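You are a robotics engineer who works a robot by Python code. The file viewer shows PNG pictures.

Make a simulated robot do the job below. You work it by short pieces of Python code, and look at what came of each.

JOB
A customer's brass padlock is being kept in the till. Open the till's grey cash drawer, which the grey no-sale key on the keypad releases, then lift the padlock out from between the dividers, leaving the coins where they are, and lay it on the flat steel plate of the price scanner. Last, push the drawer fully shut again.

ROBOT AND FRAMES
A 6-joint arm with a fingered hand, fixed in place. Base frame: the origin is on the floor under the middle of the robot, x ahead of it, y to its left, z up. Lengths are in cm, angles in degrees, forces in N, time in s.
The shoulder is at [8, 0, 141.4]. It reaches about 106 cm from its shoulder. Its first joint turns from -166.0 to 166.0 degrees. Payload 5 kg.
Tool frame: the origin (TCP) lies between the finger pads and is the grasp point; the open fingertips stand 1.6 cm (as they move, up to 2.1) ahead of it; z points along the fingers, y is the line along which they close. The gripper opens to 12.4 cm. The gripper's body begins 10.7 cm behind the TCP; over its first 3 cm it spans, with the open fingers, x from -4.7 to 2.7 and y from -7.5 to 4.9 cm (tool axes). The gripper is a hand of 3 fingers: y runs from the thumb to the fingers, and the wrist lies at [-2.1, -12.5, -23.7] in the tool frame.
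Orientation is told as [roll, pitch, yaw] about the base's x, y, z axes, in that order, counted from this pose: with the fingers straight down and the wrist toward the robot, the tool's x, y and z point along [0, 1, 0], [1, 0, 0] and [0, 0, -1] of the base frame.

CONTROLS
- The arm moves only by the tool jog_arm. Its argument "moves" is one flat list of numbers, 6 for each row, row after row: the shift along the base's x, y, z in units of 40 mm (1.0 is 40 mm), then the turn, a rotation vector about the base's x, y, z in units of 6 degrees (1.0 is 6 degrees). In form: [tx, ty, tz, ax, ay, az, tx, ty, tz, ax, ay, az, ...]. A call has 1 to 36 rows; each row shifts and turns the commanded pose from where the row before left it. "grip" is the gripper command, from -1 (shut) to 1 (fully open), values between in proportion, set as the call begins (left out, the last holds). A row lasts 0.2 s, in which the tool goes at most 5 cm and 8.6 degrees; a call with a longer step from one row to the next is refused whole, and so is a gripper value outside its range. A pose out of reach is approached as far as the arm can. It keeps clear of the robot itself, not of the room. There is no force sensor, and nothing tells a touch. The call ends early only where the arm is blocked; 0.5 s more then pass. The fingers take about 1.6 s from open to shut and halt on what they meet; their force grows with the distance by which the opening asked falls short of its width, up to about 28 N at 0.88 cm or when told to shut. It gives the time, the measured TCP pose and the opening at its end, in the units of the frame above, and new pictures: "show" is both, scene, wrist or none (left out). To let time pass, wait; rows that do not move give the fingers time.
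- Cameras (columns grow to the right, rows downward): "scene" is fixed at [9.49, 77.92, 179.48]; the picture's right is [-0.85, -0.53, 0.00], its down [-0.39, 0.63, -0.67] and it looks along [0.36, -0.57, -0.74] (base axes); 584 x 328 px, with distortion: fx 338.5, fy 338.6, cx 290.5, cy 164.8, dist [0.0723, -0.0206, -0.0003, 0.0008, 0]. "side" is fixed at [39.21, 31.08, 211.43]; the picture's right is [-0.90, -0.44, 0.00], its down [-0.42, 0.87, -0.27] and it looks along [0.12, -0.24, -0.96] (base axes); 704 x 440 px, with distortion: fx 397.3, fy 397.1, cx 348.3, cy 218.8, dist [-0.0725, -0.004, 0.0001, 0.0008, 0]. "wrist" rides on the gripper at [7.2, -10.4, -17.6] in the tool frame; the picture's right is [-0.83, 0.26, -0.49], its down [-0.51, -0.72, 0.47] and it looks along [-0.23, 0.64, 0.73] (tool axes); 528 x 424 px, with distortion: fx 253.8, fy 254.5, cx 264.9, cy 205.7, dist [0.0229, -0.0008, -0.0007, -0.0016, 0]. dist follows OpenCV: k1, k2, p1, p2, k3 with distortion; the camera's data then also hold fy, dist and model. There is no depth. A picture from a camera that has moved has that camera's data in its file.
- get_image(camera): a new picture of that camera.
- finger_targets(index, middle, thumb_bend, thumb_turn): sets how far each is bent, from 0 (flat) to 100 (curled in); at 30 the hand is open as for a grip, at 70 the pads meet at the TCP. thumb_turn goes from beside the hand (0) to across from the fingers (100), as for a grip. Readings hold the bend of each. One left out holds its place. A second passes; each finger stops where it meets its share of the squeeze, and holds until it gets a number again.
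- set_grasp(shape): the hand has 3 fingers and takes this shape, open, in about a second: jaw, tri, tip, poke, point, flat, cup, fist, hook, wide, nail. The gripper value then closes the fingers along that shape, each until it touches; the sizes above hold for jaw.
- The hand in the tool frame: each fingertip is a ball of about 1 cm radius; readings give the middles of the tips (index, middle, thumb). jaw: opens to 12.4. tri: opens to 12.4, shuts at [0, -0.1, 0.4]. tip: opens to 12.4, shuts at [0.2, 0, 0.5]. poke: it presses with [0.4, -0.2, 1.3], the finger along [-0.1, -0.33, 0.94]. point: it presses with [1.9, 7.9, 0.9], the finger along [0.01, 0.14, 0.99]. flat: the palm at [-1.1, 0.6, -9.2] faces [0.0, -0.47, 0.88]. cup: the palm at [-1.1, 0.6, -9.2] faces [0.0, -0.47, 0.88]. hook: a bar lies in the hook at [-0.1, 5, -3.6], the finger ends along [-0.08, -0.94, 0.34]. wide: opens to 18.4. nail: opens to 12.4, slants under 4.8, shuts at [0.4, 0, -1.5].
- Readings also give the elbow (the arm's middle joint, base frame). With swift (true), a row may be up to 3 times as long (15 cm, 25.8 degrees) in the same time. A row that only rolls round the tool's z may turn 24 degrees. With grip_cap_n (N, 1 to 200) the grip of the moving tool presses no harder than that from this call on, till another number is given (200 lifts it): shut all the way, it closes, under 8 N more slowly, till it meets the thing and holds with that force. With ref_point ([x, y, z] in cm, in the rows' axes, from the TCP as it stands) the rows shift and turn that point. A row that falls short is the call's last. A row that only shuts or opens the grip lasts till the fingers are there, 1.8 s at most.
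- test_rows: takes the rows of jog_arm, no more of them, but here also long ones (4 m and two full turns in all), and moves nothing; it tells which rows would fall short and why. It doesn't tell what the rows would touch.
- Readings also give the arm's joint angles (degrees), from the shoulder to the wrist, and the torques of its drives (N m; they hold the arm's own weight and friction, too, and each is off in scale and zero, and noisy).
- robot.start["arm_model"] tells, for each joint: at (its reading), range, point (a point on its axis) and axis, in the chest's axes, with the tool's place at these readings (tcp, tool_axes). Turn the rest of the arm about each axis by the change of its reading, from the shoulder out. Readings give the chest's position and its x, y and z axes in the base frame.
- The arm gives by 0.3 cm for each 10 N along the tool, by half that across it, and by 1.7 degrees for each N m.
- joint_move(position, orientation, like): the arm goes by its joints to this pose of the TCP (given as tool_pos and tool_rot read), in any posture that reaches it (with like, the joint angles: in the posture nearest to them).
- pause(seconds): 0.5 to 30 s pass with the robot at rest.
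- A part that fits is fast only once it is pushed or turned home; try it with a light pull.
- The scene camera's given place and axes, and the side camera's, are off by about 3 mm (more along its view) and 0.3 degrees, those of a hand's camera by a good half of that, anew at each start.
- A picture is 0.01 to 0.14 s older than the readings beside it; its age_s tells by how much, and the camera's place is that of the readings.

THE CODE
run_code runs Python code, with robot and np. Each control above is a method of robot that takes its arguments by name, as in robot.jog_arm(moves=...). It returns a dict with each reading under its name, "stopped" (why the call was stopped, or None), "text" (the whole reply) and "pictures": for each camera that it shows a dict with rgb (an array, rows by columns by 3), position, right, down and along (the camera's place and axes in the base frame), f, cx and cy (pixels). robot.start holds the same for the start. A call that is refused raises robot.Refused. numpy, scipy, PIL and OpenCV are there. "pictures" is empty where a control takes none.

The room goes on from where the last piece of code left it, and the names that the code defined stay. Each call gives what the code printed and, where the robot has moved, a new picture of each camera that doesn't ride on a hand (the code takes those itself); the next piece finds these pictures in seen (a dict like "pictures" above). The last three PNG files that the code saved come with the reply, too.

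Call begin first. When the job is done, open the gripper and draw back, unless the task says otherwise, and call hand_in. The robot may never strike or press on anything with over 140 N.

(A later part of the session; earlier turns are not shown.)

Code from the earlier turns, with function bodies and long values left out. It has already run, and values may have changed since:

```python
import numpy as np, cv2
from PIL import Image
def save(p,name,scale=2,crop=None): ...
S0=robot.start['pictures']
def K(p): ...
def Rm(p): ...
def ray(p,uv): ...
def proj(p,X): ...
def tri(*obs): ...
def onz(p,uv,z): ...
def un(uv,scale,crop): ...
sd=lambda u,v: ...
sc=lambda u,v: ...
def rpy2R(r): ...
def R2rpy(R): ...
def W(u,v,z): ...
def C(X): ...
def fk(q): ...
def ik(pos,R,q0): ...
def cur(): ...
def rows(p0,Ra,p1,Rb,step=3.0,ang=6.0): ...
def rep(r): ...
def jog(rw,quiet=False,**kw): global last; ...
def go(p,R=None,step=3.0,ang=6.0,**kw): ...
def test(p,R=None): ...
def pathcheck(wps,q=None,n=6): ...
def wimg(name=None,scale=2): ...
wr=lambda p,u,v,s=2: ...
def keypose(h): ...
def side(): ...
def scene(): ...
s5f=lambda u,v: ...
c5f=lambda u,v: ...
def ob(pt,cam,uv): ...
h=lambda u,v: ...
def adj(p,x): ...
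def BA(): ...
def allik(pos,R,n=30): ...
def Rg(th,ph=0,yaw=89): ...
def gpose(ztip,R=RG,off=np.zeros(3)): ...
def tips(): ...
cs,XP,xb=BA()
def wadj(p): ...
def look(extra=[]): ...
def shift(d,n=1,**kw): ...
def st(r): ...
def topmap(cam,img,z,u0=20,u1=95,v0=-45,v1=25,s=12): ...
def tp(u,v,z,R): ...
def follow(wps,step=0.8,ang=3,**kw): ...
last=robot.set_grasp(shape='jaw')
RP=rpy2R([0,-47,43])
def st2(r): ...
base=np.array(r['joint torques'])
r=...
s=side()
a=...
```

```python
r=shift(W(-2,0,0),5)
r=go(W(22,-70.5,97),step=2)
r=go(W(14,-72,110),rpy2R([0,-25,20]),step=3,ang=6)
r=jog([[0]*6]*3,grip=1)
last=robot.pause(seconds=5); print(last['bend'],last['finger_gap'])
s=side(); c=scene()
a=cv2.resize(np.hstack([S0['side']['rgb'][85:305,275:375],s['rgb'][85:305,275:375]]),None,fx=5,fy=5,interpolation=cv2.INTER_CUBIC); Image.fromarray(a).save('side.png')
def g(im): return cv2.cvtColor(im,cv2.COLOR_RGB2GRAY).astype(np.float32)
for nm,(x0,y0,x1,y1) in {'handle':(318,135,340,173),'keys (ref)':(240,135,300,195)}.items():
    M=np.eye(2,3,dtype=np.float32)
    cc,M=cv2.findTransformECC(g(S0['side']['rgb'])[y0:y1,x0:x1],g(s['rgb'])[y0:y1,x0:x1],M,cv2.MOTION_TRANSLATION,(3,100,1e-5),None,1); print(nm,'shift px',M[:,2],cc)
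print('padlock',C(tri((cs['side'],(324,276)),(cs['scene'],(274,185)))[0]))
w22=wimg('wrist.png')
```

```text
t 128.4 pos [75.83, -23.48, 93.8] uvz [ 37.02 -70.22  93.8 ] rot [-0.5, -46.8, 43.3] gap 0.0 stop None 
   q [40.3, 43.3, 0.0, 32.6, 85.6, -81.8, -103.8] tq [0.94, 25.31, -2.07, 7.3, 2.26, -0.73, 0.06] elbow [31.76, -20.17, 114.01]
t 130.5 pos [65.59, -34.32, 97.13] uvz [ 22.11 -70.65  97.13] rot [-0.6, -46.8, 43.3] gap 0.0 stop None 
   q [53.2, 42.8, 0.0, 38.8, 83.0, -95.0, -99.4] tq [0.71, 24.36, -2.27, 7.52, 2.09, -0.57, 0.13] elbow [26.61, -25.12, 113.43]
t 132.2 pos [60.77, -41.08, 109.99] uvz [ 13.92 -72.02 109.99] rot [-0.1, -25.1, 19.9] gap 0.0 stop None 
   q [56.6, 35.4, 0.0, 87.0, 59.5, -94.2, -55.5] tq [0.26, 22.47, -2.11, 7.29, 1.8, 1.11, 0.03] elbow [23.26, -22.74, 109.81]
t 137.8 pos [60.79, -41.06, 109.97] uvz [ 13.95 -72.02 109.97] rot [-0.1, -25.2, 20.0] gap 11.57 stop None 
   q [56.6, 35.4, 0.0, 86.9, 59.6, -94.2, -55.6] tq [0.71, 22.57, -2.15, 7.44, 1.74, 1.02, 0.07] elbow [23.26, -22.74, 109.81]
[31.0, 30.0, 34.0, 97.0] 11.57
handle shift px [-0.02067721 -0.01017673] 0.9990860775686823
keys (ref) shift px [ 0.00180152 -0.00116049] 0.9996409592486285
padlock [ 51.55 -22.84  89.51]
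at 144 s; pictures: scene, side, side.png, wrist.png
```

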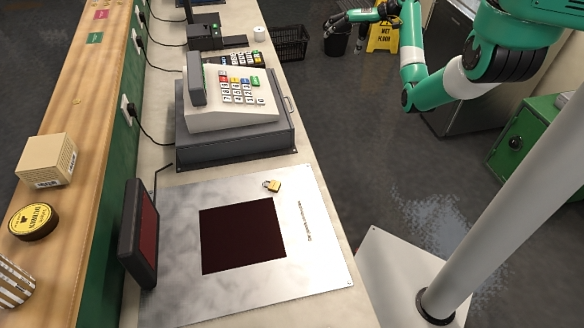

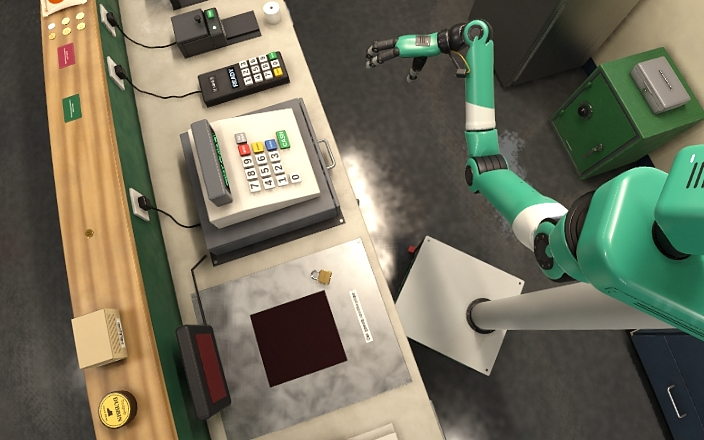

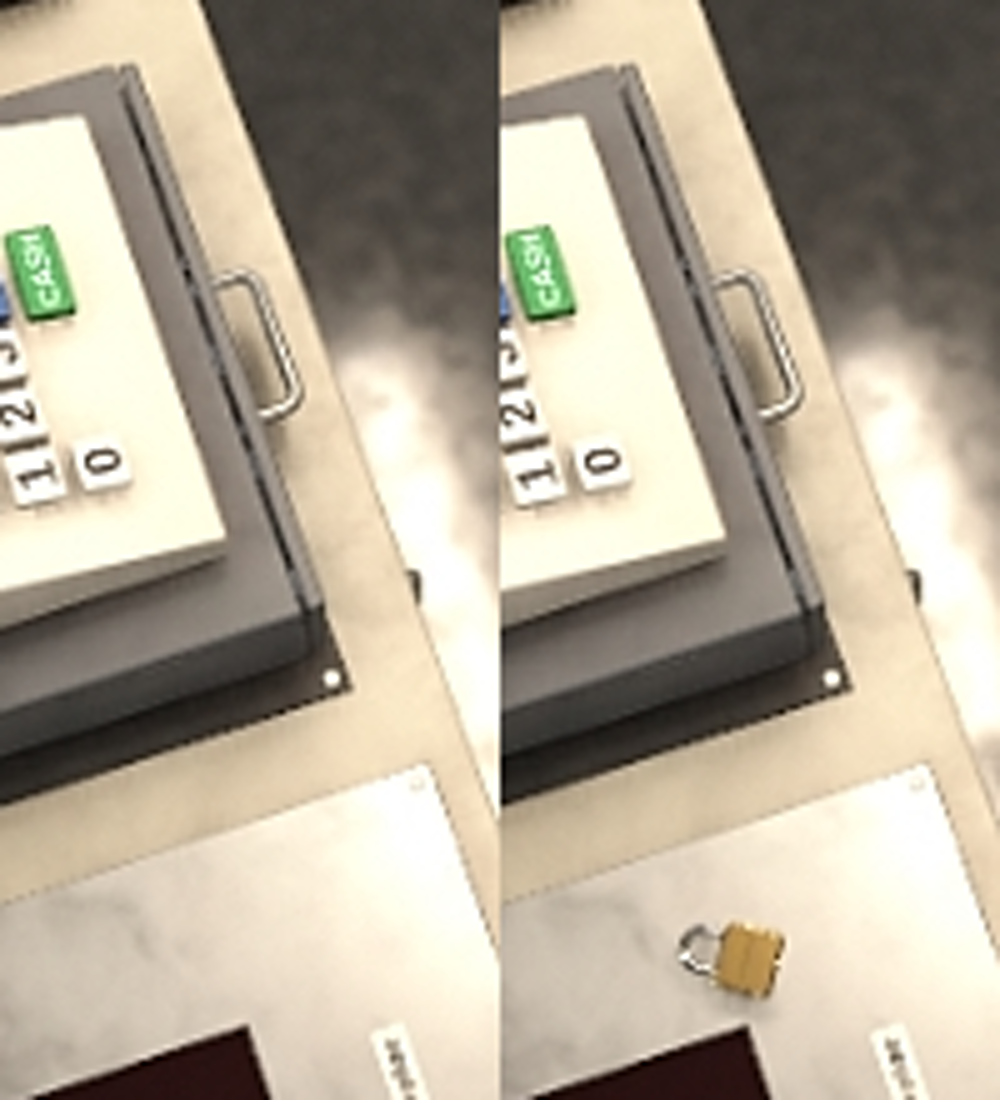

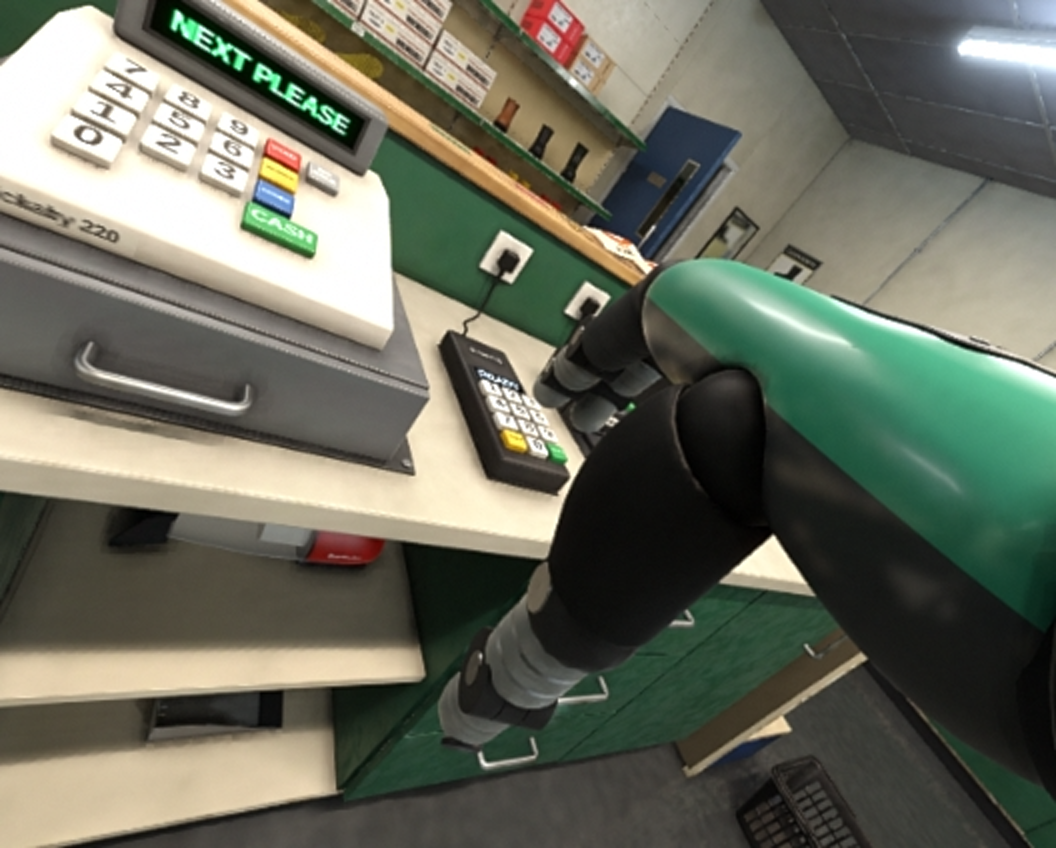

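Request:
hand_in()

```text
Handed in.
```

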